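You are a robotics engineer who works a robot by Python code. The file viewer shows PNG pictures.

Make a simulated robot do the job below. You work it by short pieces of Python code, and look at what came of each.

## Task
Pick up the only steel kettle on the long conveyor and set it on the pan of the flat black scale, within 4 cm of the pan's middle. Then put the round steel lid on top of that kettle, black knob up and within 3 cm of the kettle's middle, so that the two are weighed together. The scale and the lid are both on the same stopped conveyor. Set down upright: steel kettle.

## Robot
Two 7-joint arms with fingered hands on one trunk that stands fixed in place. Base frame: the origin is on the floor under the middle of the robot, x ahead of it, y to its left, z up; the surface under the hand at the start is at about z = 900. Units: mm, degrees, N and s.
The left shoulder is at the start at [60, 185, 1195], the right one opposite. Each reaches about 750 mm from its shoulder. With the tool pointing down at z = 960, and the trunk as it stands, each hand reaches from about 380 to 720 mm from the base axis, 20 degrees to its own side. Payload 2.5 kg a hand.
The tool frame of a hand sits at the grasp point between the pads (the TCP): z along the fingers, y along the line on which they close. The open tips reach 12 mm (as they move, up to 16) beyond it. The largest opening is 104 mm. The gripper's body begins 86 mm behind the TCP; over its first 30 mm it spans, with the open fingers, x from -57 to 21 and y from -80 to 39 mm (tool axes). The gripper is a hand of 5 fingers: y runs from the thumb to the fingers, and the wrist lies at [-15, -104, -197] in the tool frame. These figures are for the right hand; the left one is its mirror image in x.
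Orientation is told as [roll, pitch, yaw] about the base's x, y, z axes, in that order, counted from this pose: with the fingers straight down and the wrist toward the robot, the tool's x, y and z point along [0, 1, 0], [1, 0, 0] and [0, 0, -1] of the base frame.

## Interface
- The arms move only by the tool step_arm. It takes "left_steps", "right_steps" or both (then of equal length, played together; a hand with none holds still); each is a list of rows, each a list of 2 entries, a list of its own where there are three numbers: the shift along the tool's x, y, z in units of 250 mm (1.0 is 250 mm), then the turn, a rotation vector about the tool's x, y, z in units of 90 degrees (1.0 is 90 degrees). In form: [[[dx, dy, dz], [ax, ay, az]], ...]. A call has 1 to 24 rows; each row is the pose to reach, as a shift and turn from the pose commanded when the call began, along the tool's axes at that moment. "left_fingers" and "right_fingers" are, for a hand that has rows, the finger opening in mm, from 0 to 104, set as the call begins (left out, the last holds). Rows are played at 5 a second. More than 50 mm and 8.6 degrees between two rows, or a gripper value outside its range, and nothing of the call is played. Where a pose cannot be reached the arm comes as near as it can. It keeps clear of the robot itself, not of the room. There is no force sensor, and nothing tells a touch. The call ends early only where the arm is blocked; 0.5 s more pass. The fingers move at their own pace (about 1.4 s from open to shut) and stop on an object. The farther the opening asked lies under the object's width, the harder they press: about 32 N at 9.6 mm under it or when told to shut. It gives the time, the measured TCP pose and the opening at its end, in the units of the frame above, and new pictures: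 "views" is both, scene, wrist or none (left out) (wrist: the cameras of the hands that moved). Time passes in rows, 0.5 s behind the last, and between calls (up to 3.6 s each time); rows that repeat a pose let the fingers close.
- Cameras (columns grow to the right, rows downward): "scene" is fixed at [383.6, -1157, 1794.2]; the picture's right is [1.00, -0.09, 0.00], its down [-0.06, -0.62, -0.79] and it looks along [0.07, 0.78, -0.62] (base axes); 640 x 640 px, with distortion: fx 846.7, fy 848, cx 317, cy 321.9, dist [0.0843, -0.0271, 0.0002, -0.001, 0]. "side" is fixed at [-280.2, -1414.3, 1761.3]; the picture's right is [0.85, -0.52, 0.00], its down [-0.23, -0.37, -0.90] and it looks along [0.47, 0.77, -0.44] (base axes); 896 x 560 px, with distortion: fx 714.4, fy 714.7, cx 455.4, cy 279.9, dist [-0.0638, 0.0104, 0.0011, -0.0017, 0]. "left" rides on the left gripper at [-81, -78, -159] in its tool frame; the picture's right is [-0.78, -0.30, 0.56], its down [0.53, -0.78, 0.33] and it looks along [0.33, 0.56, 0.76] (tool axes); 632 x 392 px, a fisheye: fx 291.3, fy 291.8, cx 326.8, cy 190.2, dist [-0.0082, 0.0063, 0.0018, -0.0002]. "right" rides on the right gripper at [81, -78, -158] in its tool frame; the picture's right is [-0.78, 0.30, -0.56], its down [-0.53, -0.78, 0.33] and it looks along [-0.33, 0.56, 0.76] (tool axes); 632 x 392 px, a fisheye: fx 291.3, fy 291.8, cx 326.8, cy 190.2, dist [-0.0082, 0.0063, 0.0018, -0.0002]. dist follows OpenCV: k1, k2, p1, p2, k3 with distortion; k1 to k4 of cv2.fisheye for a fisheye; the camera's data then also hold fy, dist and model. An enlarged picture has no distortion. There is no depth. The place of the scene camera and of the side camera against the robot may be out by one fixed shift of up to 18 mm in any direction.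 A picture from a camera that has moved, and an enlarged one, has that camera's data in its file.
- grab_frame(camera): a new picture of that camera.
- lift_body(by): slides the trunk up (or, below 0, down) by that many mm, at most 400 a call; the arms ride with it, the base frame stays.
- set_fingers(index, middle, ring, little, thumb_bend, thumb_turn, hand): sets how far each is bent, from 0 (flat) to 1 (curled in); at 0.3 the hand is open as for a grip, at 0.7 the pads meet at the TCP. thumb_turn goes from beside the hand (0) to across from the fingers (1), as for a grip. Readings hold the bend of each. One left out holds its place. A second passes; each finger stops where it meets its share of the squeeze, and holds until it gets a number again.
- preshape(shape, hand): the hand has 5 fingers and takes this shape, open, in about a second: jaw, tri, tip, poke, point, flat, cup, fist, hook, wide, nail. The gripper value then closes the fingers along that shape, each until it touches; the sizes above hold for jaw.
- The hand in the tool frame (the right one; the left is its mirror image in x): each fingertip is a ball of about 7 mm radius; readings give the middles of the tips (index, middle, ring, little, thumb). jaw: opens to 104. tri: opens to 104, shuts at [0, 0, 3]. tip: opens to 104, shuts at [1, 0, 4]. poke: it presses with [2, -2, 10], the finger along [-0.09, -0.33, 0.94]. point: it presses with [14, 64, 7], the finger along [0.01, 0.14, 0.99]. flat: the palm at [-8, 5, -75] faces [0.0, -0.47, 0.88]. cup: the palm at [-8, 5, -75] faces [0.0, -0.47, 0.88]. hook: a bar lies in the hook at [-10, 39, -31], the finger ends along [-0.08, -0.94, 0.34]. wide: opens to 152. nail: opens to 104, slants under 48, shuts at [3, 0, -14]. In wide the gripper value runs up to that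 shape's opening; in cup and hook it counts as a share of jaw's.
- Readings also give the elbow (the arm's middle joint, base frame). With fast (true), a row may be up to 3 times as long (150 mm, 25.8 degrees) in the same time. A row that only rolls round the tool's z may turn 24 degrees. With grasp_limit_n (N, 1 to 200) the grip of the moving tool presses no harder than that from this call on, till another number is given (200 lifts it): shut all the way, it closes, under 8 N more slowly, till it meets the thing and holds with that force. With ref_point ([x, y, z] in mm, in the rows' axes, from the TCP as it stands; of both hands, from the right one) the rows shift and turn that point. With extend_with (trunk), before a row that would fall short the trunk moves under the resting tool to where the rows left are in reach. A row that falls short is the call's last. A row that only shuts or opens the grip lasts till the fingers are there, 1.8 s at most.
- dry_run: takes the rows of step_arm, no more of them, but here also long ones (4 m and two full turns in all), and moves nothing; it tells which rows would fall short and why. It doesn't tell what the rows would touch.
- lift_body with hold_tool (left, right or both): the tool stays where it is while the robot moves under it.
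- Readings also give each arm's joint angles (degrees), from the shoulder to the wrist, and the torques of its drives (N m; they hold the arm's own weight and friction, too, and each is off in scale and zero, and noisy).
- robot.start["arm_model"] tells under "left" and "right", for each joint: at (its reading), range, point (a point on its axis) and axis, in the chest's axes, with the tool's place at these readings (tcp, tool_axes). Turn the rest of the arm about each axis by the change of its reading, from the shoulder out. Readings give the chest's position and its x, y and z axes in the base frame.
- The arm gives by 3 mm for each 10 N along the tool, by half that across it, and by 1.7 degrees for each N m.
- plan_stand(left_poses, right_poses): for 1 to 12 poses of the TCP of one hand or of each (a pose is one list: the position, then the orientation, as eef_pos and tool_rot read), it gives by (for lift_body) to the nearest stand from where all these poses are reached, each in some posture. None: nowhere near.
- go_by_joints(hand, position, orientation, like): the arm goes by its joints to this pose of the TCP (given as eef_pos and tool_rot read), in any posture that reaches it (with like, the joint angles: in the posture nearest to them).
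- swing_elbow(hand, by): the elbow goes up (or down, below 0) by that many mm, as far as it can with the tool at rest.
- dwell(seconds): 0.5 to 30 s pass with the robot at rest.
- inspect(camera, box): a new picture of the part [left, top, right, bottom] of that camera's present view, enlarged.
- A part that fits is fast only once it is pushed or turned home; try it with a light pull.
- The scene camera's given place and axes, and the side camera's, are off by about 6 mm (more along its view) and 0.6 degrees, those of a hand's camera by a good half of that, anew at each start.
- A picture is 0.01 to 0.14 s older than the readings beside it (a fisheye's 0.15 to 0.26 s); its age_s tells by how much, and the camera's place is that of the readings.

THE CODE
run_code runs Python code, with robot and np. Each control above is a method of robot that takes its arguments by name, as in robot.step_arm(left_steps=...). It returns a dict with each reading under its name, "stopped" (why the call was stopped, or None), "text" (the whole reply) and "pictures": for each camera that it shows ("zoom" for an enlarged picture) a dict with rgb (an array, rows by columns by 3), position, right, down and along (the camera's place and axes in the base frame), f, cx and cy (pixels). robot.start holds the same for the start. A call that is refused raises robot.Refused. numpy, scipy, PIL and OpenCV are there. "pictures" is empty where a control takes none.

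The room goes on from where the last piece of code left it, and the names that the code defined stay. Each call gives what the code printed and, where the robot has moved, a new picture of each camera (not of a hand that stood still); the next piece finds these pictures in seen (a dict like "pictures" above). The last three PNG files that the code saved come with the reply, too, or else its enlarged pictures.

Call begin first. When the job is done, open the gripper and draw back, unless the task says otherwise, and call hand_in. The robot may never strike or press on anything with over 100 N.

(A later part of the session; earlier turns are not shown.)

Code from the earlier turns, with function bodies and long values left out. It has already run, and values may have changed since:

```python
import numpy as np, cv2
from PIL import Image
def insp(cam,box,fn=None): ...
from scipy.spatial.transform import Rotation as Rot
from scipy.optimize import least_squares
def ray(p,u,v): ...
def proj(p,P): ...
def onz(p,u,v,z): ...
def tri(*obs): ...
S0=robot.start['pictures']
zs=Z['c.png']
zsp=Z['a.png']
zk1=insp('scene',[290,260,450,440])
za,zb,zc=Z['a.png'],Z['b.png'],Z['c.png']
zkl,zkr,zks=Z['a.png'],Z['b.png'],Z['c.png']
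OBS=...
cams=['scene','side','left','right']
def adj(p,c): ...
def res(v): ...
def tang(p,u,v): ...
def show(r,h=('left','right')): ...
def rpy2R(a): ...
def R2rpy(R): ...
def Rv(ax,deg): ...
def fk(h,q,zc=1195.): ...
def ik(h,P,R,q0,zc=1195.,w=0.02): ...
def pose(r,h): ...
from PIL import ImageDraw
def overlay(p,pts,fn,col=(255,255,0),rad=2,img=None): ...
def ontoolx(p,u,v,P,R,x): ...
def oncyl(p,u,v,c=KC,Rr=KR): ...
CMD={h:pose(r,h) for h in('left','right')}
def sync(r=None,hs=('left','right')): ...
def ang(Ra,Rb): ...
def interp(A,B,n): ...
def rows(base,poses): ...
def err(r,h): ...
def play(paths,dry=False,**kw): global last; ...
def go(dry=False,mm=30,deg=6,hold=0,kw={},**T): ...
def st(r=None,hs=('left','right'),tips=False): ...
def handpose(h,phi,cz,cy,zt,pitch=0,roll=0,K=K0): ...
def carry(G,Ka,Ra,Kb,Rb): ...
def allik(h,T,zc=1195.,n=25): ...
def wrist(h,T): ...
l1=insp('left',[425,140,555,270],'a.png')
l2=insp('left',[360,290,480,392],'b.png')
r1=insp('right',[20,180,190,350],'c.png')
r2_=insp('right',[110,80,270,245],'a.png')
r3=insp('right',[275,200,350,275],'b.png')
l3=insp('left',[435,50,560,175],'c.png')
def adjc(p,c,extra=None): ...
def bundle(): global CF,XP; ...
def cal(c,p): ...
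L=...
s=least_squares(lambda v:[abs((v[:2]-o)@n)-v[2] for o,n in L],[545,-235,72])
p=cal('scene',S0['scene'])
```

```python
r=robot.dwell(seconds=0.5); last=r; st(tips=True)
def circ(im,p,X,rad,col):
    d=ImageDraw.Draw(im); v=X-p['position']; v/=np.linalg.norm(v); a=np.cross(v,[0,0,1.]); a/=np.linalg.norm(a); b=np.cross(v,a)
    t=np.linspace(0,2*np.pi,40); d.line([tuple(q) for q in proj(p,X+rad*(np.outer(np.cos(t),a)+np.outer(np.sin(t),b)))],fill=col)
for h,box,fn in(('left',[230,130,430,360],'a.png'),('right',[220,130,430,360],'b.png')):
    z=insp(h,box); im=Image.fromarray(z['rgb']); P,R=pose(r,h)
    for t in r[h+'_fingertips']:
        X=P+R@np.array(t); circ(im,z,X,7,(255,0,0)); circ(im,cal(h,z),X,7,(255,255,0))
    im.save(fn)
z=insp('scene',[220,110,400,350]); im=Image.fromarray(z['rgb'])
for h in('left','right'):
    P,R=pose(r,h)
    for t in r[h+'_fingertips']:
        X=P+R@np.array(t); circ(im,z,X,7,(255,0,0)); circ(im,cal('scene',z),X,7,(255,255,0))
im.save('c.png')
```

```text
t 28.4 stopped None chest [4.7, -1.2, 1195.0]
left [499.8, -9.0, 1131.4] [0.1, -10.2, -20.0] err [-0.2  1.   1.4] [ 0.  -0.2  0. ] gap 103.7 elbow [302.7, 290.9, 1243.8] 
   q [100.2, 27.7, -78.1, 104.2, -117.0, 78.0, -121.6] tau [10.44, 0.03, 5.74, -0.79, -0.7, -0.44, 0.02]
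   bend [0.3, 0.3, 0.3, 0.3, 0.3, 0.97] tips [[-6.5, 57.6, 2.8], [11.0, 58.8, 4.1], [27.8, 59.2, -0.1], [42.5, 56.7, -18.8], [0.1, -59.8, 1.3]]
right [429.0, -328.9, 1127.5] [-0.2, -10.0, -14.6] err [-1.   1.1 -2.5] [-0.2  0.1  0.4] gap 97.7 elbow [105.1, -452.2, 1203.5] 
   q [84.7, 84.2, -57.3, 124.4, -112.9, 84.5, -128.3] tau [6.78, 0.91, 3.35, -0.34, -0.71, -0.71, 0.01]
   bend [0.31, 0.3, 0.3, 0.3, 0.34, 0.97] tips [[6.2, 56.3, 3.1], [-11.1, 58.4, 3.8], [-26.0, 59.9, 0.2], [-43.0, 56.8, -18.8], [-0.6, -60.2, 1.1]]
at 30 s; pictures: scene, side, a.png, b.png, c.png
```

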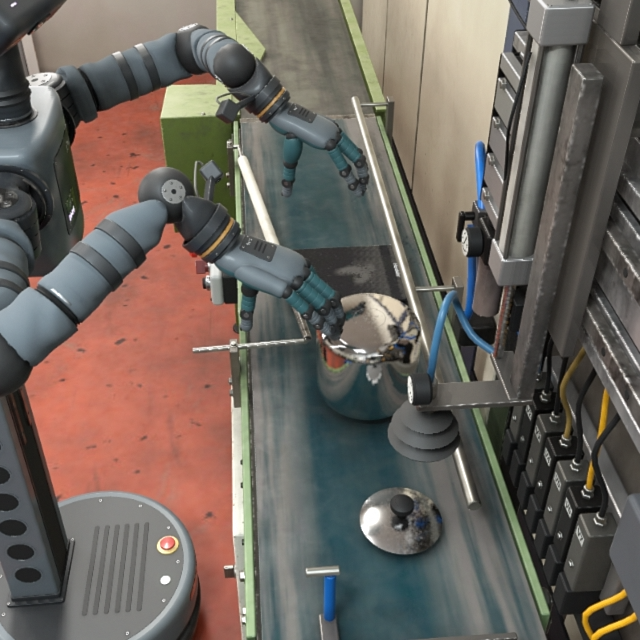

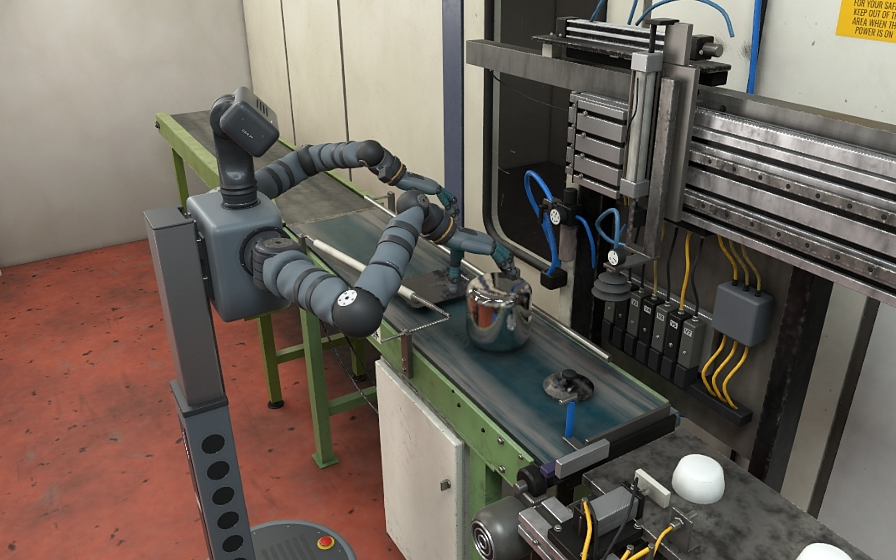

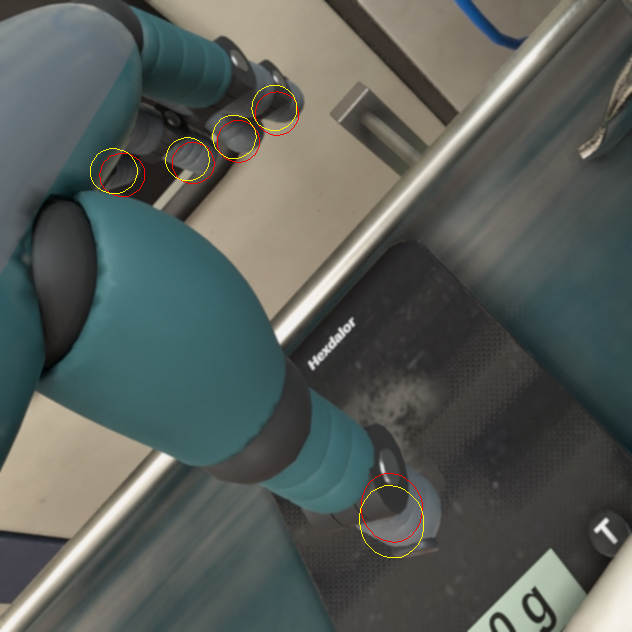

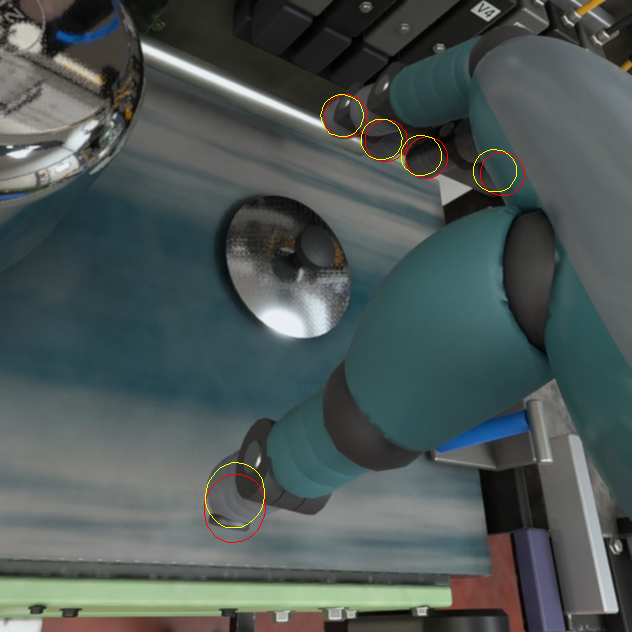

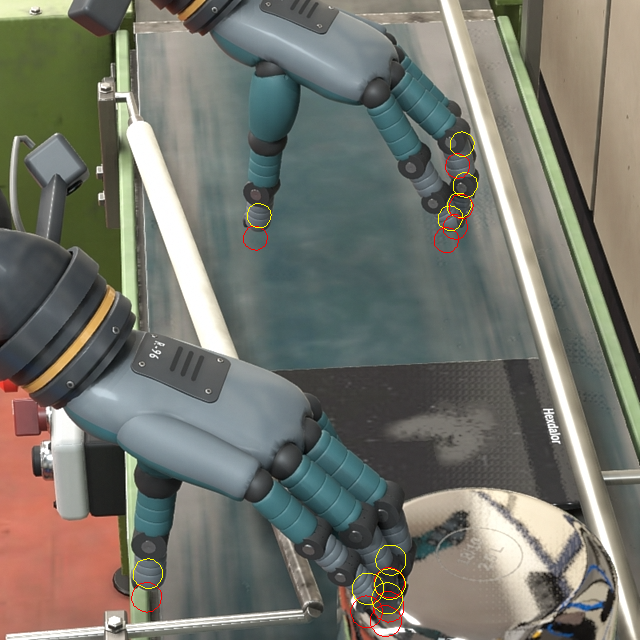

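```python
K0=np.array([544.2,-232.2,975.]); KR=74.4
ENV={'rodA':([462,-150,951],[439,-18,953],7),'white':([439,-18,953],[400,240,955],11),'cross':([462,-150,949],[287,-149,943],5),'post':([348,-149,880],[348,-149,945],12),
 'far':([639,-506,968],[641,671,968],9),'knob':([557,-472,900],[557,-472,932],16),'reg':([680,-285,1090],[680,-285,1250],38),'valve':([655,-225,1170],[655,-225,1230],20),'tube':([660,-170,1150],[660,-170,1290],25),
 'blk':([690,-255,1040],[690,-255,1050],35),'cup':([540,-602,1195],[540,-602,1280],45),'cyl':([625,-570,1240],[625,-570,1700],40),'sens':([440,-600,900],[440,-600,1005],22),'carr':([670,-400,1330],[670,-400,1500],45)}
def seg(a,b,n=8): return np.linspace(np.array(a,float),np.array(b,float),n)
MCP=np.array([[8,25,-79],[-11,28,-80],[-28,26,-80],[-44,19,-77.]]); L1=[46,48,46,38]; L2=[44,47,44,38]
def hand_spheres(h,tips):
    tips=np.array(tips,float).copy()
    if h=='left': tips[:,0]*=-1
    S=[];N=[]
    def add(n,pts,r):
        for p,rr in zip(pts,np.broadcast_to(r,len(pts))): S.append([*p,rr]);N.append(n)
    for i in range(4):
        d=tips[i]-MCP[i]; D=np.linalg.norm(d); u=d/D; n=np.array([0,u[2],-u[1]]); n/=np.linalg.norm(n)
        a=np.clip((L1[i]**2-L2[i]**2+D*D)/(2*D),0,L1[i]); pip=MCP[i]+a*u+np.sqrt(L1[i]**2-a*a)*n
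        add('prox%d'%i,seg(MCP[i],pip,5),9.5); add('dist%d'%i,seg(pip,tips[i],5)[:-1],8.5); add('tip%d'%i,[tips[i]],7)
        add('palm',seg(MCP[i],[[5,-12,-27,-41][i],-42,-116],6),np.linspace(12,16,6))
    tb=np.array([10,-30,-92.]); add('thenar',seg(tb,tb+(tips[4]-tb)*.42,4),15); add('thumb',seg(tb+(tips[4]-tb)*.42,tips[4],6)[:-1],10); add('tip4',[tips[4]],7)
    add('flange',seg([-15,-66,-147],[-15,-104,-197],4),[38,38,40,40]); add('cam',[[84,-84,-166]],26)
    S=np.array(S)
    if h=='left': S[:,0]*=-1
    return S,N
def dseg(X,a,b):
    a=np.array(a,float);b=np.array(b,float); t=np.clip((X-a)@(b-a)/((b-a)@(b-a)),0,1); return np.linalg.norm(X-a-np.outer(t,b-a),axis=1)
def envclear(W,rad,N,k=4):
    out=[]
    for n,(a,b,r) in ENV.items():
        d=dseg(W,a,b)-r-rad; i=d.argmin(); out.append((round(float(d[i]),1),n,N[i]))
    d=np.where(W[:,0]+rad>345,W[:,2]-rad-900,999); i=d.argmin(); out.append((round(float(d[i]),1),'belt',N[i]))
    return sorted(out)[:k]
SPA=np.radians(60.5)
def spout_spheres():
    rz=np.array([[72,2,17],[85,-10,14],[97,-27,10.5],[108,-45,8],[118,-58,6.5],[127,-66,5]])
    return np.array([[r*np.cos(SPA),r*np.sin(SPA),z,q] for r,z,q in rz])
def kettle_d(X,rad):   # X in kettle frame (as it stood at the start)
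    rr=np.hypot(X[:,0],X[:,1]); c=np.where(X[:,2]>0,20,24)
    a=rr-(KR-c); b=np.abs(X[:,2])-(75-c)
    body=np.hypot(np.maximum(a,0),np.maximum(b,0))+np.minimum(np.maximum(a,b),0)-c-rad
    sp=spout_spheres(); ds=(np.linalg.norm(X[:,None]-sp[None,:,:3],axis=2)-sp[:,3]).min(1)-rad
    return body,ds
def world(T,S): return T[0]+S[:,:3]@T[1].T
def report(h,T,tips,Kp=K0,Kr=np.eye(3)):
    S,N=hand_spheres(h,tips); W=world(T,S); X=(W-Kp)@Kr; b,s=kettle_d(X,S[:,3])
    print(h,T[0].round(),R2rpy(T[1]).round(),'wrist',wrist(h,T).round(),'env',envclear(W,S[:,3],N))
    print('   body',{n:round(float(min(b[i] for i in range(len(N)) if N[i]==n)),1) for n in dict.fromkeys(N)},'spout',s.min().round(1),N[s.argmin()])
    print('   tips az,z',[(round(np.degrees(np.arctan2(X[i,1],X[i,0]))),round(X[i,2]+975)) for i in range(len(N)) if N[i].startswith('tip')])
tipsL=[[-6.3,37,4],[11,37,4],[27.5,37,0],[43,37,-13],[0,-38,3]]
tipsR=[[8,73,-4],[-11,75,0],[-29,73,-5],[-46,62,-22],[100,-45,-60]]
def about(T,C,ax,deg):
    D=Rv(ax,deg); return C+D@(T[0]-C),D@T[1]
def azv(a): return np.array([np.cos(np.radians(a)),np.sin(np.radians(a)),0])
GL=handpose('left',115,75.5,0,1019,pitch=0,roll=0,K=K0); GL=about(GL,GL[0],azv(115),6)
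GR=handpose('right',-128,28,0,1017,K=K0); GR=about(GR,K0+81*azv(-60)+[0,0,28],azv(120),-8)
report('left',GL,tipsL); report('right',GR,tipsR)
Kend=np.array([492,-282,974.4]); Rend=Rv([0,0,1],10)@Rv([1,0,0],-4)@Rv([0,1,0],90)
for h,G,t in(('left',GL,tipsL),('right',GR,tipsR)): report(h,carry(G,K0,np.eye(3),Kend,Rend),t,Kend,Rend)
print(Kend+spout_spheres()[-1,:3]@Rend.T)
```

```text
left [ 512. -164. 1019.] [-90.   6.  25.] wrist [ 334.  -30. 1015.] env [(5.4, 'rodA', 'palm'), (37.7, 'white', 'flange'), (53.1, 'cross', 'palm'), (61.3, 'belt', 'palm')]
   body {'prox0': 40.0, 'dist0': 8.5, 'tip0': -0.7, 'palm': 66.8, 'prox1': 42.8, 'dist1': 8.7, 'tip1': -1.5, 'prox2': 42.7, 'dist2': 10.8, 'tip2': 1.4, 'prox3': 48.1, 'dist3': 20.7, 'tip3': 12.8, 'thenar': 42.3, 'thumb': 6.8, 'tip4': 0.4, 'flange': 120.0, 'cam': 168.4} spout 19.1 tip2
   tips az,z [(87, 1021), (89, 1004), (91, 988), (95, 972), (143, 1023)]
right [ 525. -255. 1013.] [ 97.  -3. -38.] wrist [ 326. -344.  968.] env [(27.6, 'belt', 'flange'), (43.5, 'far', 'tip2'), (76.5, 'reg', 'tip0'), (76.8, 'blk', 'tip1')]
   body {'prox0': 8.2, 'dist0': -2.0, 'tip0': -1.5, 'palm': 16.1, 'prox1': 10.7, 'dist1': -1.4, 'tip1': -1.4, 'prox2': 8.2, 'dist2': -1.8, 'tip2': -1.3, 'prox3': 14.2, 'dist3': -0.6, 'tip3': -3.0, 'thenar': 32.7, 'thumb': 38.2, 'tip4': 66.4, 'flange': 72.7, 'cam': 127.4} spout 109.0 tip2
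   tips az,z [(-64, 1024), (-59, 1006), (-61, 988), (-74, 968), (-154, 1102)]
left [ 523. -205. 1001.] [ 15.  68. 116.] wrist [ 494.  -62. 1170.] env [(11.8, 'rodA', 'prox2'), (15.3, 'cross', 'prox2'), (57.0, 'belt', 'prox1'), (77.6, 'tube', 'cam')]
   body {'prox0': 40.0, 'dist0': 8.5, 'tip0': -0.7, 'palm': 66.8, 'prox1': 42.8, 'dist1': 8.7, 'tip1': -1.5, 'prox2': 42.7, 'dist2': 10.8, 'tip2': 1.4, 'prox3': 48.1, 'dist3': 20.7, 'tip3': 12.8, 'thenar': 42.3, 'thumb': 6.8, 'tip4': 0.4, 'flange': 120.0, 'cam': 168.4} spout 19.1 tip2
   tips az,z [(87, 1021), (89, 1004), (91, 988), (95, 972), (143, 1023)]
right [ 533. -297.  995.] [ 11.  48. -76.] wrist [ 501. -378. 1200.] env [(13.6, 'reg', 'tip4'), (30.8, 'belt', 'tip1'), (43.6, 'blk', 'tip4'), (69.8, 'far', 'dist0')]
   body {'prox0': 8.2, 'dist0': -2.0, 'tip0': -1.5, 'palm': 16.1, 'prox1': 10.7, 'dist1': -1.4, 'tip1': -1.4, 'prox2': 8.2, 'dist2': -1.8, 'tip2': -1.3, 'prox3': 14.2, 'dist3': -0.6, 'tip3': -3.0, 'thenar': 32.7, 'thumb': 38.2, 'tip4': 66.4, 'flange': 72.7, 'cam': 127.4} spout 109.0 tip2
   tips az,z [(-64, 1024), (-59, 1006), (-61, 988), (-74, 968), (-154, 1102)]
[ 408.61273862 -189.16619244  904.30400287]
at 30 s; pictures: none, as the robot has not moved
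```

```python
GL=handpose('left',114,75.5,0,1019,K=K0); GL=about(GL,GL[0],azv(114),9); GL=about(GL,GL[0]+[0,0,-8],azv(24),5)
tipsR[4]=[72,-56,-21]
report('left',GL,tipsL); report('right',GR,tipsR)
Kend=np.array([482,-292,974.4]); Rend=Rv([0,0,1],10)@Rv([1,0,0],-4)@Rv([0,1,0],90)
Kup=K0+[0,0,12]; Kmid=np.array([500,-292,1000.]); Ktop=Kend+[0,0,25]
def kpath():
    I=np.eye(3); P=interp((K0,I),(Kup,I),3)+interp((Kup,I),(Kmid,I),8)
    T=interp((Kmid,I),(Ktop,Rend),24); T=[(p+[0,0,16*np.sin(np.pi*(i+1)/24)],R) for i,(p,R) in enumerate(T)]
    return P+T+interp((Ktop,Rend),(Kend,Rend),4)
KP=kpath()
for h,G,t in(('left',GL,tipsL),('right',GR,tipsR)):
    S,N=hand_spheres(h,t)
    cl=[envclear(world(carry(G,K0,np.eye(3),*k),S),S[:,3],N,1)[0] for k in KP]; print(h,cl[::4],cl[-1],min(cl))
for h,G,q0s in(('left',GL,([61,10,-96,90,-35,-57,-168],[57,10,-91,90,143,55,8],[21,-5,-46,90,-38,-27,137])),('right',GR,([65,72,-106,91,-99,-39,-92],[54,72,-91,91,77,35,90],[6,58,-23,91,-163,-16,-51],[1,38,3,91,-60,25,-171]))):
    for q0 in q0s:
        q,e=ik(h,*G,np.array(q0,float),w=.01); Q=[q];E=[e]
        for k in KP:
            q,e=ik(h,*carry(G,K0,np.eye(3),*k),q,w=.03); Q.append(q);E.append(e)
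        Q=np.array(Q); print(h,'maxerr',round(max(E),1),'maxstep',np.abs(np.diff(Q,axis=0)).max().round())
        for i in(0,11,17,23,29,35,39): print('    ',Q[i].round(),fk(h,Q[i])[2][3].round())
```

```text
left [ 514. -164. 1019.] [-85.   9.  25.] wrist [ 338.  -27. 1038.] env [(15.5, 'rodA', 'palm'), (44.8, 'white', 'palm'), (58.6, 'cross', 'palm'), (63.9, 'belt', 'dist3')]
   body {'prox0': 39.2, 'dist0': 7.9, 'tip0': -1.3, 'palm': 68.9, 'prox1': 43.2, 'dist1': 9.0, 'tip1': -1.2, 'prox2': 44.1, 'dist2': 12.2, 'tip2': 2.7, 'prox3': 50.6, 'dist3': 23.2, 'tip3': 15.3, 'thenar': 40.5, 'thumb': 5.5, 'tip4': -0.8, 'flange': 119.3, 'cam': 166.3} spout 20.2 tip2
   tips az,z [(86, 1019), (88, 1002), (91, 986), (96, 972), (142, 1025)]
right [ 525. -255. 1013.] [ 97.  -3. -38.] wrist [ 326. -344.  968.] env [(27.6, 'belt', 'flange'), (43.5, 'far', 'tip2'), (76.5, 'reg', 'tip0'), (76.8, 'blk', 'tip1')]
   body {'prox0': 8.2, 'dist0': -2.0, 'tip0': -1.5, 'palm': 16.1, 'prox1': 10.7, 'dist1': -1.4, 'tip1': -1.4, 'prox2': 8.2, 'dist2': -1.8, 'tip2': -1.3, 'prox3': 14.2, 'dist3': -0.6, 'tip3': -3.0, 'thenar': 16.4, 'thumb': 17.9, 'tip4': 30.5, 'flange': 72.7, 'cam': 127.4} spout 109.0 tip2
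   tips az,z [(-64, 1024), (-59, 1006), (-61, 988), (-74, 968), (-173, 1079)]
left [(19.5, 'rodA', 'palm'), (28.2, 'rodA', 'palm'), (30.9, 'rodA', 'palm'), (38.9, 'rodA', 'prox3'), (45.2, 'rodA', 'prox3'), (49.7, 'rodA', 'prox3'), (51.0, 'rodA', 'prox3'), (47.5, 'rodA', 'prox2'), (37.5, 'rodA', 'prox2'), (20.8, 'rodA', 'prox2')] (10.2, 'rodA', 'prox2') (10.2, 'rodA', 'prox2')
right [(31.6, 'belt', 'flange'), (42.8, 'belt', 'flange'), (52.1, 'belt', 'flange'), (85.2, 'belt', 'palm'), (92.6, 'belt', 'tip3'), (88.4, 'far', 'tip1'), (83.5, 'far', 'tip0'), (76.1, 'far', 'tip0'), (60.4, 'reg', 'tip4'), (43.3, 'belt', 'tip1')] (30.8, 'belt', 'tip1') (30.8, 'belt', 'tip1')
left maxerr 56.6 maxstep 16.0
     [  67.   12.  -97.   95.  -19.  -57. -171.] [ 306.  222. 1086.]
     [  71.   -0. -100.   96.  -13.  -69. -171.] [ 315.  164. 1104.]
     [  82.    1.  -94.   96.   21.  -65. -171.] [ 328.  168. 1157.]
     [ 100.   -0. -103.   86.   61.  -48. -171.] [ 327.  165. 1240.]
     [ 108.   -3. -114.   80.   90.  -35. -171.] [ 319.  153. 1271.]
     [  91.    0.  -94.   74.   90.  -51. -171.] [ 331.  166. 1199.]
     [  90.   -0.  -98.   73.   90.  -47. -171.] [ 331.  164. 1194.]
left maxerr 153.5 maxstep 17.0
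     [ 61.  12. -90.  95. 160.  55.   2.] [ 295.  223. 1064.]
     [ 61.   1. -91.  96. 162.  67.  -2.] [ 297.  169. 1064.]
     [ 27. -22. -45.  96. 163.  69. -53.] [184.  71. 983.]
     [ 30. -22. -47.  95. 163.  77. -37.] [193.  71. 989.]
     [ 27. -22. -47.  95. 163.  79. -26.] [184.  71. 983.]
     [ 22. -22. -46.  94. 163.  78. -16.] [167.  71. 974.]
     [ 21. -22. -46.  92. 163.  76. -17.] [161.  71. 971.]
left maxerr 0.0 maxstep 7.0
     [ 26.  -1. -49.  95. -20. -40. 131.] [189. 165. 957.]
     [ 23. -12. -54.  96. -30. -48. 132.] [174. 114. 959.]
     [ 30. -20. -44.  96. -10. -71. 126.] [199.  79. 988.]
     [ 45. -22. -37.  86.  10. -87. 135.] [ 246.   73. 1033.]
     [ 57. -22. -30.  68.  29. -92. 142.] [ 278.   75. 1077.]
     [ 72. -22. -28.  37.  51. -89. 142.] [ 300.   75. 1134.]
     [ 69. -22. -29.  36.  50. -87. 140.] [ 297.   76. 1122.]
right maxerr 0.3 maxstep 10.0
     [  60.   70. -104.   95.  -84.  -50. -106.] [ 154. -432. 1136.]
     [  61.   84. -105.   99.  -95.  -50.  -93.] [ 100. -451. 1167.]
     [ 71.  93. -95. 109. -93.  -8. -88.] [  63. -455. 1192.]
     [ 78.  88. -83. 104. -86.  33. -87.] [  88. -454. 1192.]
     [ 86.  73. -81.  87. -83.  65. -86.] [ 157. -438. 1192.]
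     [ 91.  54. -84.  59. -81.  89. -92.] [ 237. -390. 1200.]
     [ 88.  54. -85.  59. -81.  86. -92.] [ 236. -391. 1191.]
right maxerr 0.1 maxstep 10.0
     [ 49.  70. -89.  95.  93.  46.  74.] [ 142. -432. 1123.]
     [ 48.  84. -90.  99.  83.  49.  87.] [  96. -451. 1163.]
     [ 57.  93. -81. 109.  88.   9.  92.] [  65. -455. 1196.]
     [ 66.  88. -70. 104.  94. -33.  93.] [  88. -454. 1190.]
     [ 76.  72. -68.  87.  94. -69.  94.] [ 158. -437. 1179.]
     [ 85.  53. -73.  59.  92. -93.  89.] [ 239. -388. 1186.]
     [ 82.  53. -73.  59.  92. -89.  88.] [ 237. -389. 1176.]
right maxerr 0.6 maxstep 54.0
     [  -2.   44.   -8.   95. -163.  -13.  -61.] [  73. -371.  999.]
     [ -19.   55.    5.   99. -158.  -20.  -55.] [  31. -407. 1043.]
     [ -46.   82.   28.  109. -147.   -1.  -39.] [  52. -453. 1163.]
     [-45.  93.  39. 104. -84.  30. -87.] [  89. -454. 1202.]
     [-50. 112.  41.  87. -64.  50. -91.] [ 157. -430. 1257.]
     [-64. 132.  45.  59. -49.  73. -99.] [ 239. -375. 1266.]
     [ -65.  134.   39.   59.  -45.   68. -101.] [ 244. -372. 1263.]
right maxerr 0.0 maxstep 11.0
     [  -0.   19.   16.   95.  -74.   28. -171.] [  80. -278.  942.]
     [  -7.   25.   27.   99.  -68.   35. -167.] [  47. -308.  954.]
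     [ -14.   54.   20.  109.  -99.   30. -108.] [  43. -408. 1043.]
     [  8.  71.   2. 104. -99.  52. -88.] [  92. -441. 1113.]
     [  47.   60.  -21.   87. -104.   86.  -88.] [ 176. -415. 1112.]
     [  69.   45.  -36.   59. -113.  107.  -94.] [ 252. -368. 1138.]
     [  65.   45.  -36.   59. -113.  103.  -94.] [ 247. -369. 1127.]
at 30 s; pictures: none, as the robot has not moved
```

```python
def ik_free(h,P,R,q0,q3,zc=1195.):
    def f(q):
        p,r,_=fk(h,q,zc); return np.r_[p-P,np.degrees(Rot.from_matrix(r@R.T).as_rotvec())*3,q[2]-q3]
    s=least_squares(f,q0,max_nfev=60); return s.x,np.linalg.norm(s.fun[:6])
def scan(h,G,q0,q3s,idx=(-1,10,17,23,29,38),zc=1195.):
    for q3 in q3s:
        q=np.array(q0,float); print('q3',q3)
        for i in range(-1,len(KP)):
            T=G if i<0 else carry(G,K0,np.eye(3),*KP[i])
            if i<0 or i%3==2 or i in idx: q,e=ik_free(h,*T,q,q3,zc)
            if i in idx: print('    ',q.round(),fk(h,q,zc)[2][3].round(),round(e,1))
scan('left',GL,[67,12,-97,95,-19,-57,189],(-65,-80,-95,-110,-125,-140))
```

```text
q3 -65
     [ 39.   8. -65.  95. -23. -46. 154.] [237. 203. 990.] 0.0
     [ 35.  -5. -65.  96. -28. -55. 148.] [219. 143. 980.] 0.0
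     [ 55.  -5. -65.  95.  10. -73. 157.] [ 285.  145. 1049.] 0.0
     [ 69.  -4. -65.  83.  42. -74. 163.] [ 315.  149. 1109.] 0.0
     [ 77.  -6. -65.  64.  69. -73. 158.] [ 322.  139. 1143.] 0.0
     [ 78. -14. -65.  36.  88. -75. 145.] [ 315.  104. 1150.] 0.0
q3 -80
     [ 52.  12. -80.  95. -22. -52. 171.] [ 274.  220. 1031.] 0.0
     [ 50.  -0. -80.  96. -23. -63. 166.] [ 270.  165. 1024.] 0.0
     [ 70.   0. -80.  95.  19. -69. 174.] [ 316.  166. 1107.] 0.0
     [ 82.   0. -80.  83.  53. -64. 173.] [ 329.  166. 1160.] 0.0
     [ 86.  -3. -80.  64.  84. -63. 161.] [ 329.  150. 1179.] 0.0
     [ 83. -12. -80.  36. 104. -70. 144.] [ 319.  109. 1166.] 0.0
q3 -95
     [ 65.  12. -95.  95. -19. -57. 187.] [ 303.  223. 1079.] 0.0
     [ 66.   0. -95.  96. -16. -68. 183.] [ 306.  168. 1082.] 0.0
     [ 86.   1. -95.  95.  27. -63. 190.] [ 330.  169. 1172.] 0.0
     [ 94.   1. -95.  83.  63. -53. 181.] [ 330.  168. 1214.] 0.0
     [ 95.  -3. -95.  64.  99. -54. 160.] [ 328.  152. 1217.] 0.0
     [ 88. -12. -95.  36. 121. -65. 142.] [ 320.  110. 1184.] 0.0
q3 -110
     [  78.    9. -110.   95.  -16.  -61.  202.] [ 323.  210. 1131.] 0.0
     [  81.   -3. -110.   96.   -7.  -71.  200.] [ 325.  152. 1146.] 0.0
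     [ 101.   -3. -110.   95.   32.  -55.  207.] [ 326.  154. 1238.] 0.0
     [ 107.   -2. -110.   83.   73.  -40.  188.] [ 320.  156. 1267.] 0.0
     [ 104.   -5. -110.   64.  117.  -44.  156.] [ 322.  143. 1254.] 0.0
     [  93.  -13. -110.   36.  138.  -61.  138.] [ 319.  106. 1202.] 0.0
q3 -125
     [  90.    3. -125.   95.  -10.  -64.  218.] [ 331.  182. 1184.] 0.0
     [  97.  -11. -125.   96.    2.  -72.  220.] [ 322.  117. 1214.] 0.0
     [ 116.  -11. -125.   95.   35.  -45.  227.] [ 302.  119. 1299.] 0.0
     [ 119.   -8. -125.   83.   84.  -26.  194.] [ 298.  129. 1314.] 0.0
     [ 113.   -9. -125.   64.  140.  -36.  146.] [ 309.  125. 1286.] 0.0
     [  98.  -15. -125.   36.  157.  -58.  133.] [ 316.   98. 1218.] 0.0
q3 -140
     [ 102.   -8. -140.   95.   -4.  -66.  237.] [ 324.  135. 1235.] 0.0
     [ 113.  -25. -140.   96.   13.  -69.  243.] [ 287.   59. 1272.] 0.0
     [ 131.  -24. -140.   95.   31.  -33.  255.] [ 252.   63. 1343.] 0.0
     [ 130.  -19. -140.   83.  104.  -10.  191.] [ 263.   87. 1346.] 0.0
     [ 120.  -16. -140.   64.  171.  -32.  129.] [ 290.   98. 1310.] 0.0
     [ 102.  -19. -140.   36.  176.  -56.  127.] [ 310.   86. 1230.] 0.0
at 30 s; pictures: none, as the robot has not moved
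```

```python
Kend=np.array([478,-303,974.4]); Rend=Rv([0,0,1],17)@Rv([1,0,0],-2)@Rv([0,1,0],90)
Kmid=np.array([495,-295,1000.]); Ktop=Kend+[0,0,25]; KP=kpath()
for h,G,t in(('left',GL,tipsL),('right',GR,tipsR)):
    S,N=hand_spheres(h,t)
    for dz in(0,100):
        cl=[envclear(world(carry(G,K0,np.eye(3),*k),S)+[0,0,dz],S[:,3],N,1)[0] for k in KP]; print(h,dz,min(cl),cl[-1])
    d=[kettle_d(world(carry(G,K0,np.eye(3),*k),S)+[0,0,100]-K0,S[:,3])[0].min().round() for k in KP]; print('  rehearsal vs kettle',d[::3])
    T=carry(G,K0,np.eye(3),Kend,Rend); print('  end wrist',wrist(h,T).round(),np.linalg.norm(wrist(h,T)-[60.6,185 if h=='left' else -185,1195]).round())
def up(T,dz,back=0,d=(0,0,0)): return T[0]+[0,0,dz]-back*T[1][:,2]+np.array(d),T[1]
IL=up(GL,200,0,(-70,170,0)); IR=up(GR,200,0,(-70,-70,0))
qL,e=ik('left',*IL,np.array([39,8,-65,95,-23,-46,150.]),1295.); print(qL.round(),e)
qR,e=ik('right',*IR,np.array([60,70,-100,95,-84,-50,-106.]),1295.); print(qR.round(),e)
for h,q1,t in(('left',qL,last['left_fingertips']),('right',qR,last['right_fingertips'])):
    q0=np.array(last[h+'_joint angles']); S,N=hand_spheres(h,t)
    for s in np.linspace(0,1,7):
        P,R,pts=fk(h,q0+(q1-q0)*s,1295.); print(h,P.round(),pts[3].round(),envclear(world((P,R),S),S[:,3],N,1))
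```

```text
left 0 (14.0, 'rodA', 'prox1') (14.0, 'rodA', 'prox1')
left 100 (77.9, 'tube', 'cam') (77.9, 'tube', 'cam')
  rehearsal vs kettle [np.float64(35.0), np.float64(39.0), np.float64(36.0), np.float64(40.0), np.float64(45.0), np.float64(51.0), np.float64(57.0), np.float64(61.0), np.float64(61.0), np.float64(58.0), np.float64(49.0), np.float64(38.0), np.float64(22.0)]
  end wrist [ 476.  -82. 1173.] 494.0
right 0 (28.3, 'belt', 'tip1') (28.3, 'belt', 'tip1')
right 100 (12.2, 'carr', 'cam') (24.5, 'carr', 'cam')
  rehearsal vs kettle [np.float64(21.0), np.float64(33.0), np.float64(50.0), np.float64(72.0), np.float64(82.0), np.float64(85.0), np.float64(85.0), np.float64(81.0), np.float64(77.0), np.float64(70.0), np.float64(62.0), np.float64(55.0), np.float64(49.0)]
  end wrist [ 501. -405. 1196.] 493.0
[ 40.  47. -53. 140.   4. -56. 151.] 0.013345761636857306
[ 61.  98. -94. 112. -97. -39. -89.] 0.011388684462074168
left [ 495.   -6. 1232.] [ 304.  294. 1343.] [(146.6, 'tube', 'tip0')]
left [ 404. -109. 1242.] [ 302.  308. 1302.] [(174.8, 'tube', 'dist0')]
left [ 365. -138. 1313.] [ 292.  322. 1262.] [(240.9, 'tube', 'prox0')]
left [ 386. -113. 1350.] [ 275.  336. 1227.] [(237.5, 'tube', 'tip4')]
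left [ 415.  -78. 1334.] [ 253.  349. 1197.] [(219.0, 'tube', 'tip4')]
left [ 433.  -42. 1291.] [ 226.  362. 1172.] [(197.8, 'tube', 'tip2')]
left [ 444.    6. 1219.] [ 196.  374. 1155.] [(201.8, 'white', 'prox3')]
right [ 425. -327. 1229.] [ 105. -451. 1302.] [(156.0, 'carr', 'prox1')]
right [ 454. -291. 1204.] [  95. -453. 1298.] [(126.1, 'reg', 'tip0')]
right [ 472. -264. 1190.] [  85. -454. 1296.] [(108.7, 'reg', 'tip1')]
right [ 482. -252. 1186.] [  75. -455. 1296.] [(99.1, 'valve', 'tip0')]
right [ 484. -258. 1191.] [  64. -455. 1297.] [(98.2, 'reg', 'tip1')]
right [ 476. -284. 1201.] [  53. -455. 1299.] [(109.9, 'reg', 'tip1')]
right [ 455. -325. 1213.] [  43. -455. 1303.] [(144.4, 'reg', 'tip1')]
at 30 s; pictures: none, as the robot has not moved
```

```python
g1=insp('side',[540,60,700,230],'a.png'); g2=insp('scene',[450,0,640,300],'b.png'); g3=insp('right',[420,0,600,170],'c.png')
```

```text
at 33 s; pictures: a.png, b.png, c.png
```

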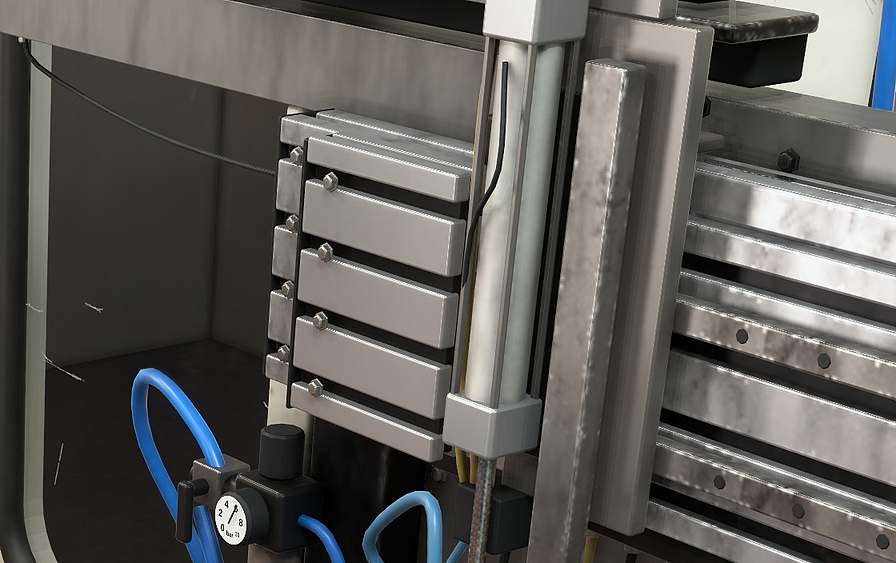

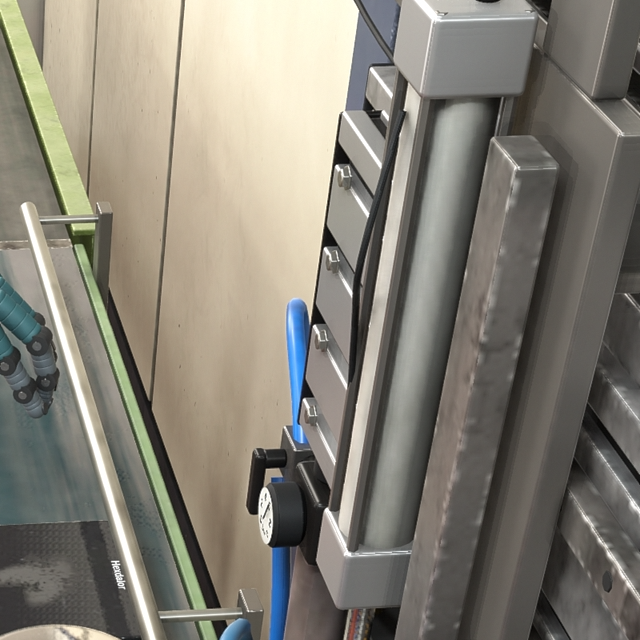

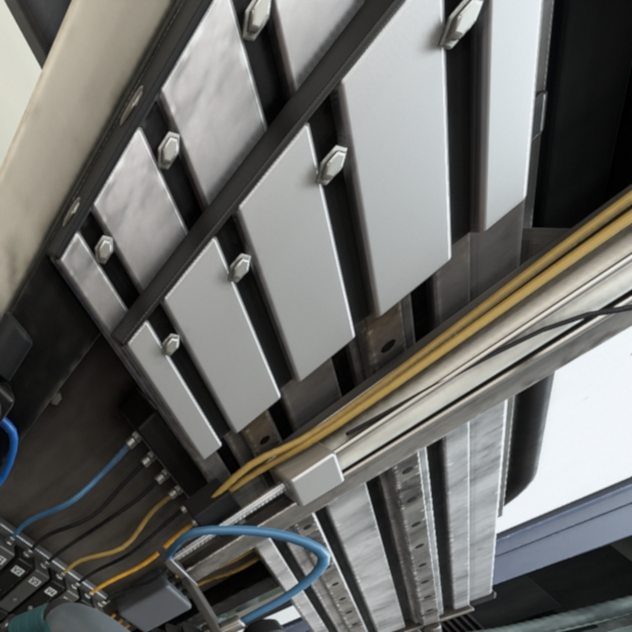

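```python
a,b,c=cal('side',g1),cal('scene',g2),cal('right',g3)
print(tri((a,314,387),(b,308,410),(c,171,344)),tri((a,329,181),(b,343,175),(c,462,20)),tri((a,435,461),(c,205,460)))
print('lever',tri((a,183,540),(b,254,512)),'tube top',tri((a,148,372),(b,296,300)),'block',tri((a,490,456),(b,338,608)))
r=robot.lift_body(by=100); last=r; sync(); st()
r=robot.go_by_joints(hand='left',position=IL[0].tolist(),orientation=R2rpy(IL[1]).tolist(),like=qL.tolist()); last=r; CMD['left']=IL; st()
```

```text
(array([ 643.1, -363. , 1318.4]), [0.9, 2.5, 2.7]) (array([ 643.7, -363.5, 1444.2]), [1.1, 2.2, 3.2]) (array([ 648.3, -468.4, 1299.8]), [1.6, 1.6])
lever (array([ 663.2, -218.3, 1165.3]), [0.9, 0.9]) tube top (array([ 704.8, -113.8, 1253.8]), [1.1, 1.1]) block (array([ 605.9, -552.4, 1337.1]), [0.2, 0.2])
t 36.3 stopped None chest [5.7, -2.7, 1296.2]
left [499.0, -7.5, 1230.9] [0.1, -10.1, -20.0] err [0. 0. 0.] [0. 0. 0.] gap 103.7 elbow [303.4, 291.8, 1344.3] 
   q [99.7, 27.8, -77.9, 104.4, -117.4, 78.1, -121.6] tau [10.98, -0.45, 6.12, -0.99, -0.63, -0.37, -0.01]
right [429.8, -329.4, 1227.5] [-0.2, -10.0, -14.6] err [0. 0. 0.] [0. 0. 0.] gap 97.7 elbow [104.4, -450.0, 1303.6] 
   q [83.0, 84.3, -55.9, 124.5, -113.1, 84.3, -128.3] tau [7.46, 0.67, 3.91, -0.72, -0.62, -0.6, -0.05]
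t 43.1 stopped None chest [3.4, -1.9, 1295.6]
left [443.1, 5.2, 1220.0] [-85.0, 9.2, 24.4] err [-0.7 -0.9  1. ] [-0.2  0.2 -0.4] gap 103.7 elbow [253.8, 342.5, 1396.7] 
   q [122.0, 38.8, -142.2, 140.4, 163.5, 63.4, 42.4] tau [7.57, -0.61, 4.29, -0.81, -0.85, 0.69, -0.11]
right [427.9, -329.2, 1227.1] [-0.2, -10.0, -14.6] err [-1.9  0.2 -0.4] [0. 0. 0.] gap 97.7 elbow [104.4, -450.0, 1303.6] 
   q [87.0, 84.4, -59.7, 124.2, -112.7, 84.2, -128.4] tau [7.05, 0.41, 3.48, -0.55, -0.74, -0.76, 0.03]
at 43 s; pictures: scene, right, left, side
```

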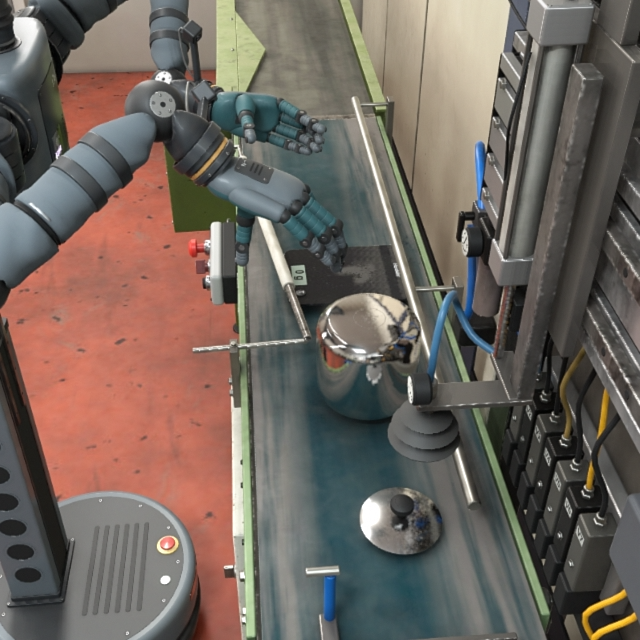

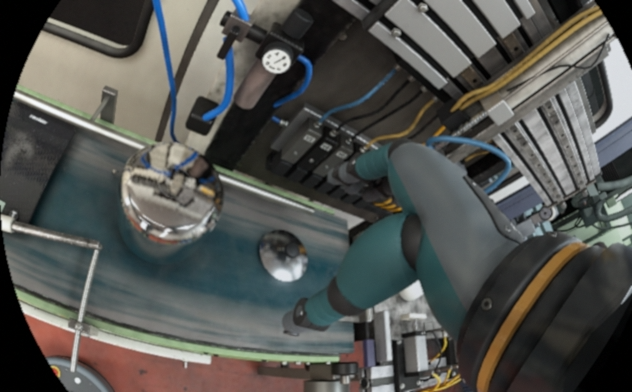

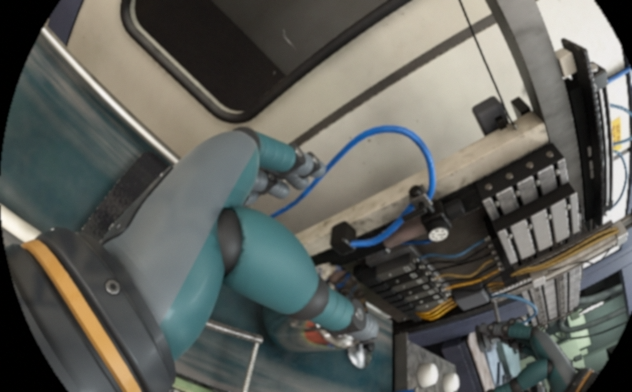

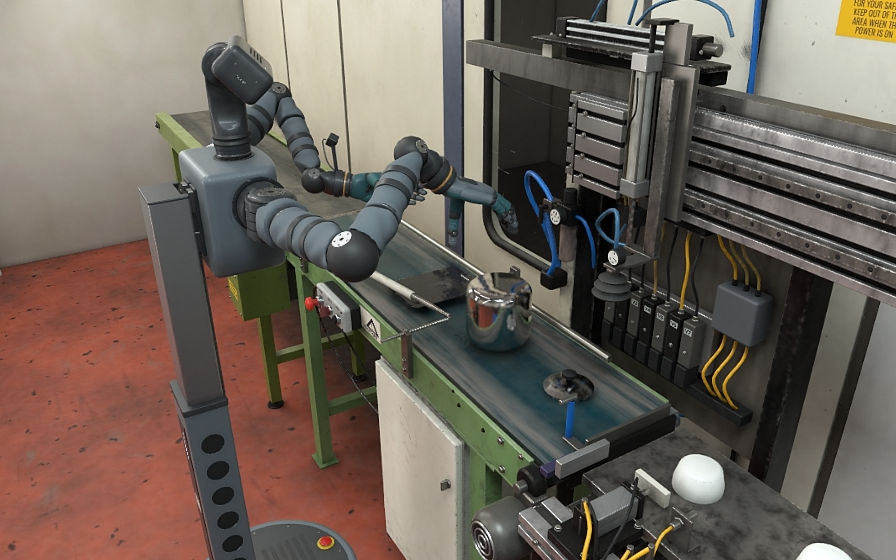

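```python
print(r['text'][:300])
ENV['carr']=([665,-410,1320],[665,-410,1500],25); ENV['carr2']=([665,-365,1320],[665,-365,1500],25);ENV['carr3']=([665,-455,1320],[665,-455,1500],25)
ENV['tube']=([690,-190,1200],[705,-114,1254],15)
IL=up(GL,170,0,(20,110,0))
qL,e=ik('left',*IL,np.array([45,15,-65,95,-20,-46,150.]),1295.); print(qL.round(),e,fk('left',qL,1295.)[2][3])
q0=np.array(last['left_joint angles']); S,N=hand_spheres('left',last['left_fingertips'])
for s in np.linspace(0,1,9):
    P,R,pts=fk('left',q0+(qL-q0)*s,1295.); print(P.round(),pts[3].round(),envclear(world((P,R),S),S[:,3],N,1))
print(go(dry=True,left=IL))
```

```text
time_s: 43.1
left_eef_pos: [443.1, 5.2, 1220.0]
left_tool_rot: [-85.0, 9.2, 24.4]
left_finger_gap: 103.7
left_shape: jaw
left_bend: [0.3, 0.3, 0.3, 0.3, 0.3, 0.97]
left_fingertips: [[-6.5, 57.6, 2.8], [11.0, 58.8, 4.1], [27.8, 59.2, -0.1], [42.5, 56.7, -18.8], [0.1, -59.8, 1.3]]
left_joint angles: [
[ 49.  30. -61. 112.   0. -47. 150.] 0.0077354578328380184 [ 250.24731909  305.76356716 1143.54182581]
[ 441.    8. 1220.] [ 254.  345. 1397.] [(202.6, 'white', 'prox3')]
[ 382.  -73. 1251.] [ 271.  339. 1369.] [(218.8, 'white', 'prox3')]
[ 317. -116. 1268.] [ 284.  333. 1339.] [(246.8, 'post', 'prox3')]
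[ 270. -136. 1266.] [ 291.  327. 1306.] [(240.5, 'post', 'prox3')]
[ 256. -149. 1246.] [ 293.  322. 1273.] [(226.5, 'post', 'prox3')]
[ 283. -159. 1221.] [ 291.  317. 1239.] [(207.0, 'post', 'prox3')]
[ 350. -159. 1202.] [ 282.  313. 1206.] [(194.8, 'cross', 'dist3')]
[ 442. -130. 1192.] [ 269.  309. 1174.] [(153.1, 'valve', 'tip0')]
[ 534.  -54. 1189.] [ 250.  306. 1144.] [(136.0, 'tube', 'tip0')]
left hand would fall short: row 2, 3, 4 (row 2: joint 3, 5 at its end (1 is at the shoulder); short by 11.0 mm and 0.0 degrees; another posture of the arm reaches the last pose; with extend_with the robot looks for a place from which the rows are in reach)
left fingertips at the last pose, as now bent (base frame): [[588.0, -33.0, 1186.0], [586.0, -33.0, 1169.0], [583.0, -29.0, 1152.0], [570.0, -12.0, 1139.0], [482.0, -80.0, 1198.0]]
at 45 s; pictures: scene, side
```

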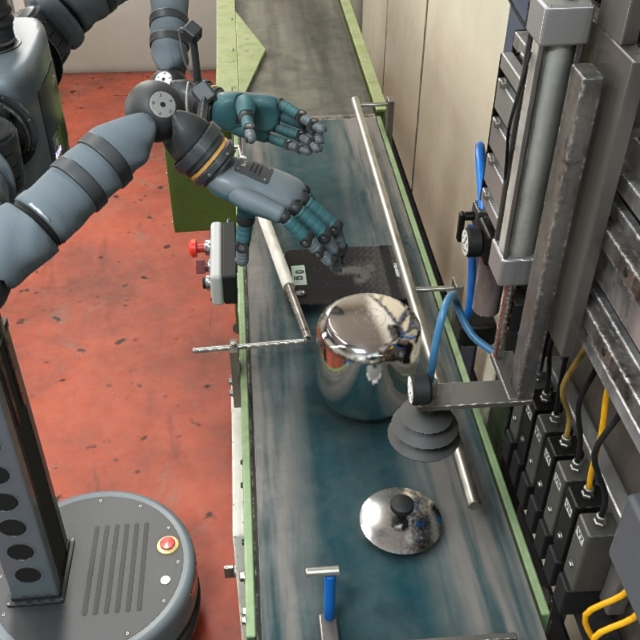

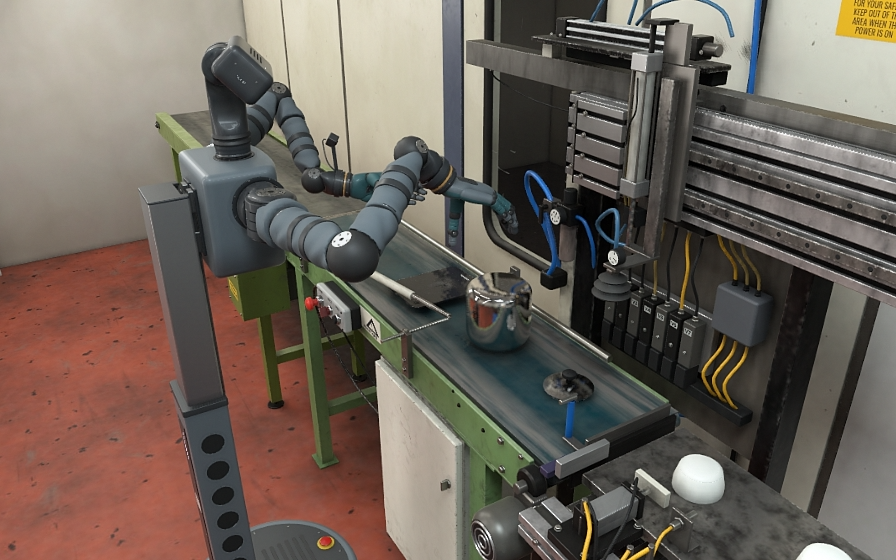

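```python
def goq(h,q,zc=None):
    global last
    zc=zc or last['chest position'][2]; q=np.array(q,float); P,R,_=fk(h,q,zc)
    last=robot.go_by_joints(hand=h,position=P.tolist(),orientation=R2rpy(R).tolist(),like=q.tolist()); CMD[h]=(P,R)
    print(h,'asked',q.round(),'got',last[h+'_joint angles'],last[h+'_eef_pos'],last['stopped'])
    return last
def checkq(h,Qs,zc=None,n=5):
    zc=zc or last['chest position'][2]; S,N=hand_spheres(h,last[h+'_fingertips']); q0=np.array(last[h+'_joint angles'])
    for q1 in Qs:
        q1=np.array(q1,float)
        o=[fk(h,q0+(q1-q0)*s,zc) for s in np.linspace(0,1,n)]
        print([tuple(int(v) for v in P) for P,R,pts in o],'elbow',o[-1][2][3].round(),min(envclear(world((P,R),S),S[:,3],N,1)[0] for P,R,pts in o)); q0=q1
WP=[[90,50,-100,115,140,25,42],[70,50,-80,112,80,5,90],[55,45,-65,112,20,-20,135],qL]
checkq('left',WP)
```

```text
[(440, 7, 1221), (448, -23, 1242), (460, -37, 1264), (478, -35, 1281), (501, -18, 1291)] elbow [ 249.  380. 1292.] (153.5, 'tube', 'tip2')
[(501, -18, 1291), (482, -30, 1295), (466, -38, 1291), (457, -41, 1279), (457, -40, 1263)] elbow [ 239.  380. 1234.] (153.5, 'tube', 'tip2')
[(457, -40, 1263), (455, -47, 1241), (463, -48, 1222), (480, -42, 1208), (504, -29, 1201)] elbow [ 232.  364. 1186.] (153.0, 'tube', 'tip0')
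[(504, -29, 1201), (511, -39, 1194), (519, -46, 1189), (526, -51, 1188), (533, -53, 1189)] elbow [ 250.  306. 1144.] (135.8, 'tube', 'tip0')
at 45 s; pictures: none, as the robot has not moved
```

```python
for q in WP:
    goq('left',q)
    if np.abs(np.array(last['left_joint angles'])-q)[[0,1,3,5]].max()>40: break
st()
```

```text
left asked [  90.   50. -100.  115.  140.   25.   42.] got [-54.9, 146.1, 34.8, 116.0, 128.7, 48.4, 78.7] [502.9, -18.7, 1290.8] None
t 53.8 stopped None chest [3.8, -1.9, 1295.7]
left [502.9, -18.7, 1290.8] [-97.7, 1.2, 7.6] err [ 1.2 -0.  -0.2] [0.3 0.2 0.1] gap 103.7 elbow [257.5, 326.3, 1412.7] 
   q [-54.9, 146.1, 34.8, 116.0, 128.7, 48.4, 78.7] tau [9.75, 1.22, 5.02, -1.9, -0.19, 1.11, -0.12]
right [427.7, -329.1, 1227.2] [-0.2, -10.1, -14.6] err [-2.1  0.3 -0.3] [-0.  -0.1  0. ] gap 97.7 elbow [103.6, -452.6, 1304.1] 
   q [88.2, 84.5, -60.9, 124.4, -112.6, 84.1, -128.3] tau [6.82, -0.33, 3.35, -0.67, -0.69, -0.79, -0.03]
at 54 s; pictures: scene, left, side
```

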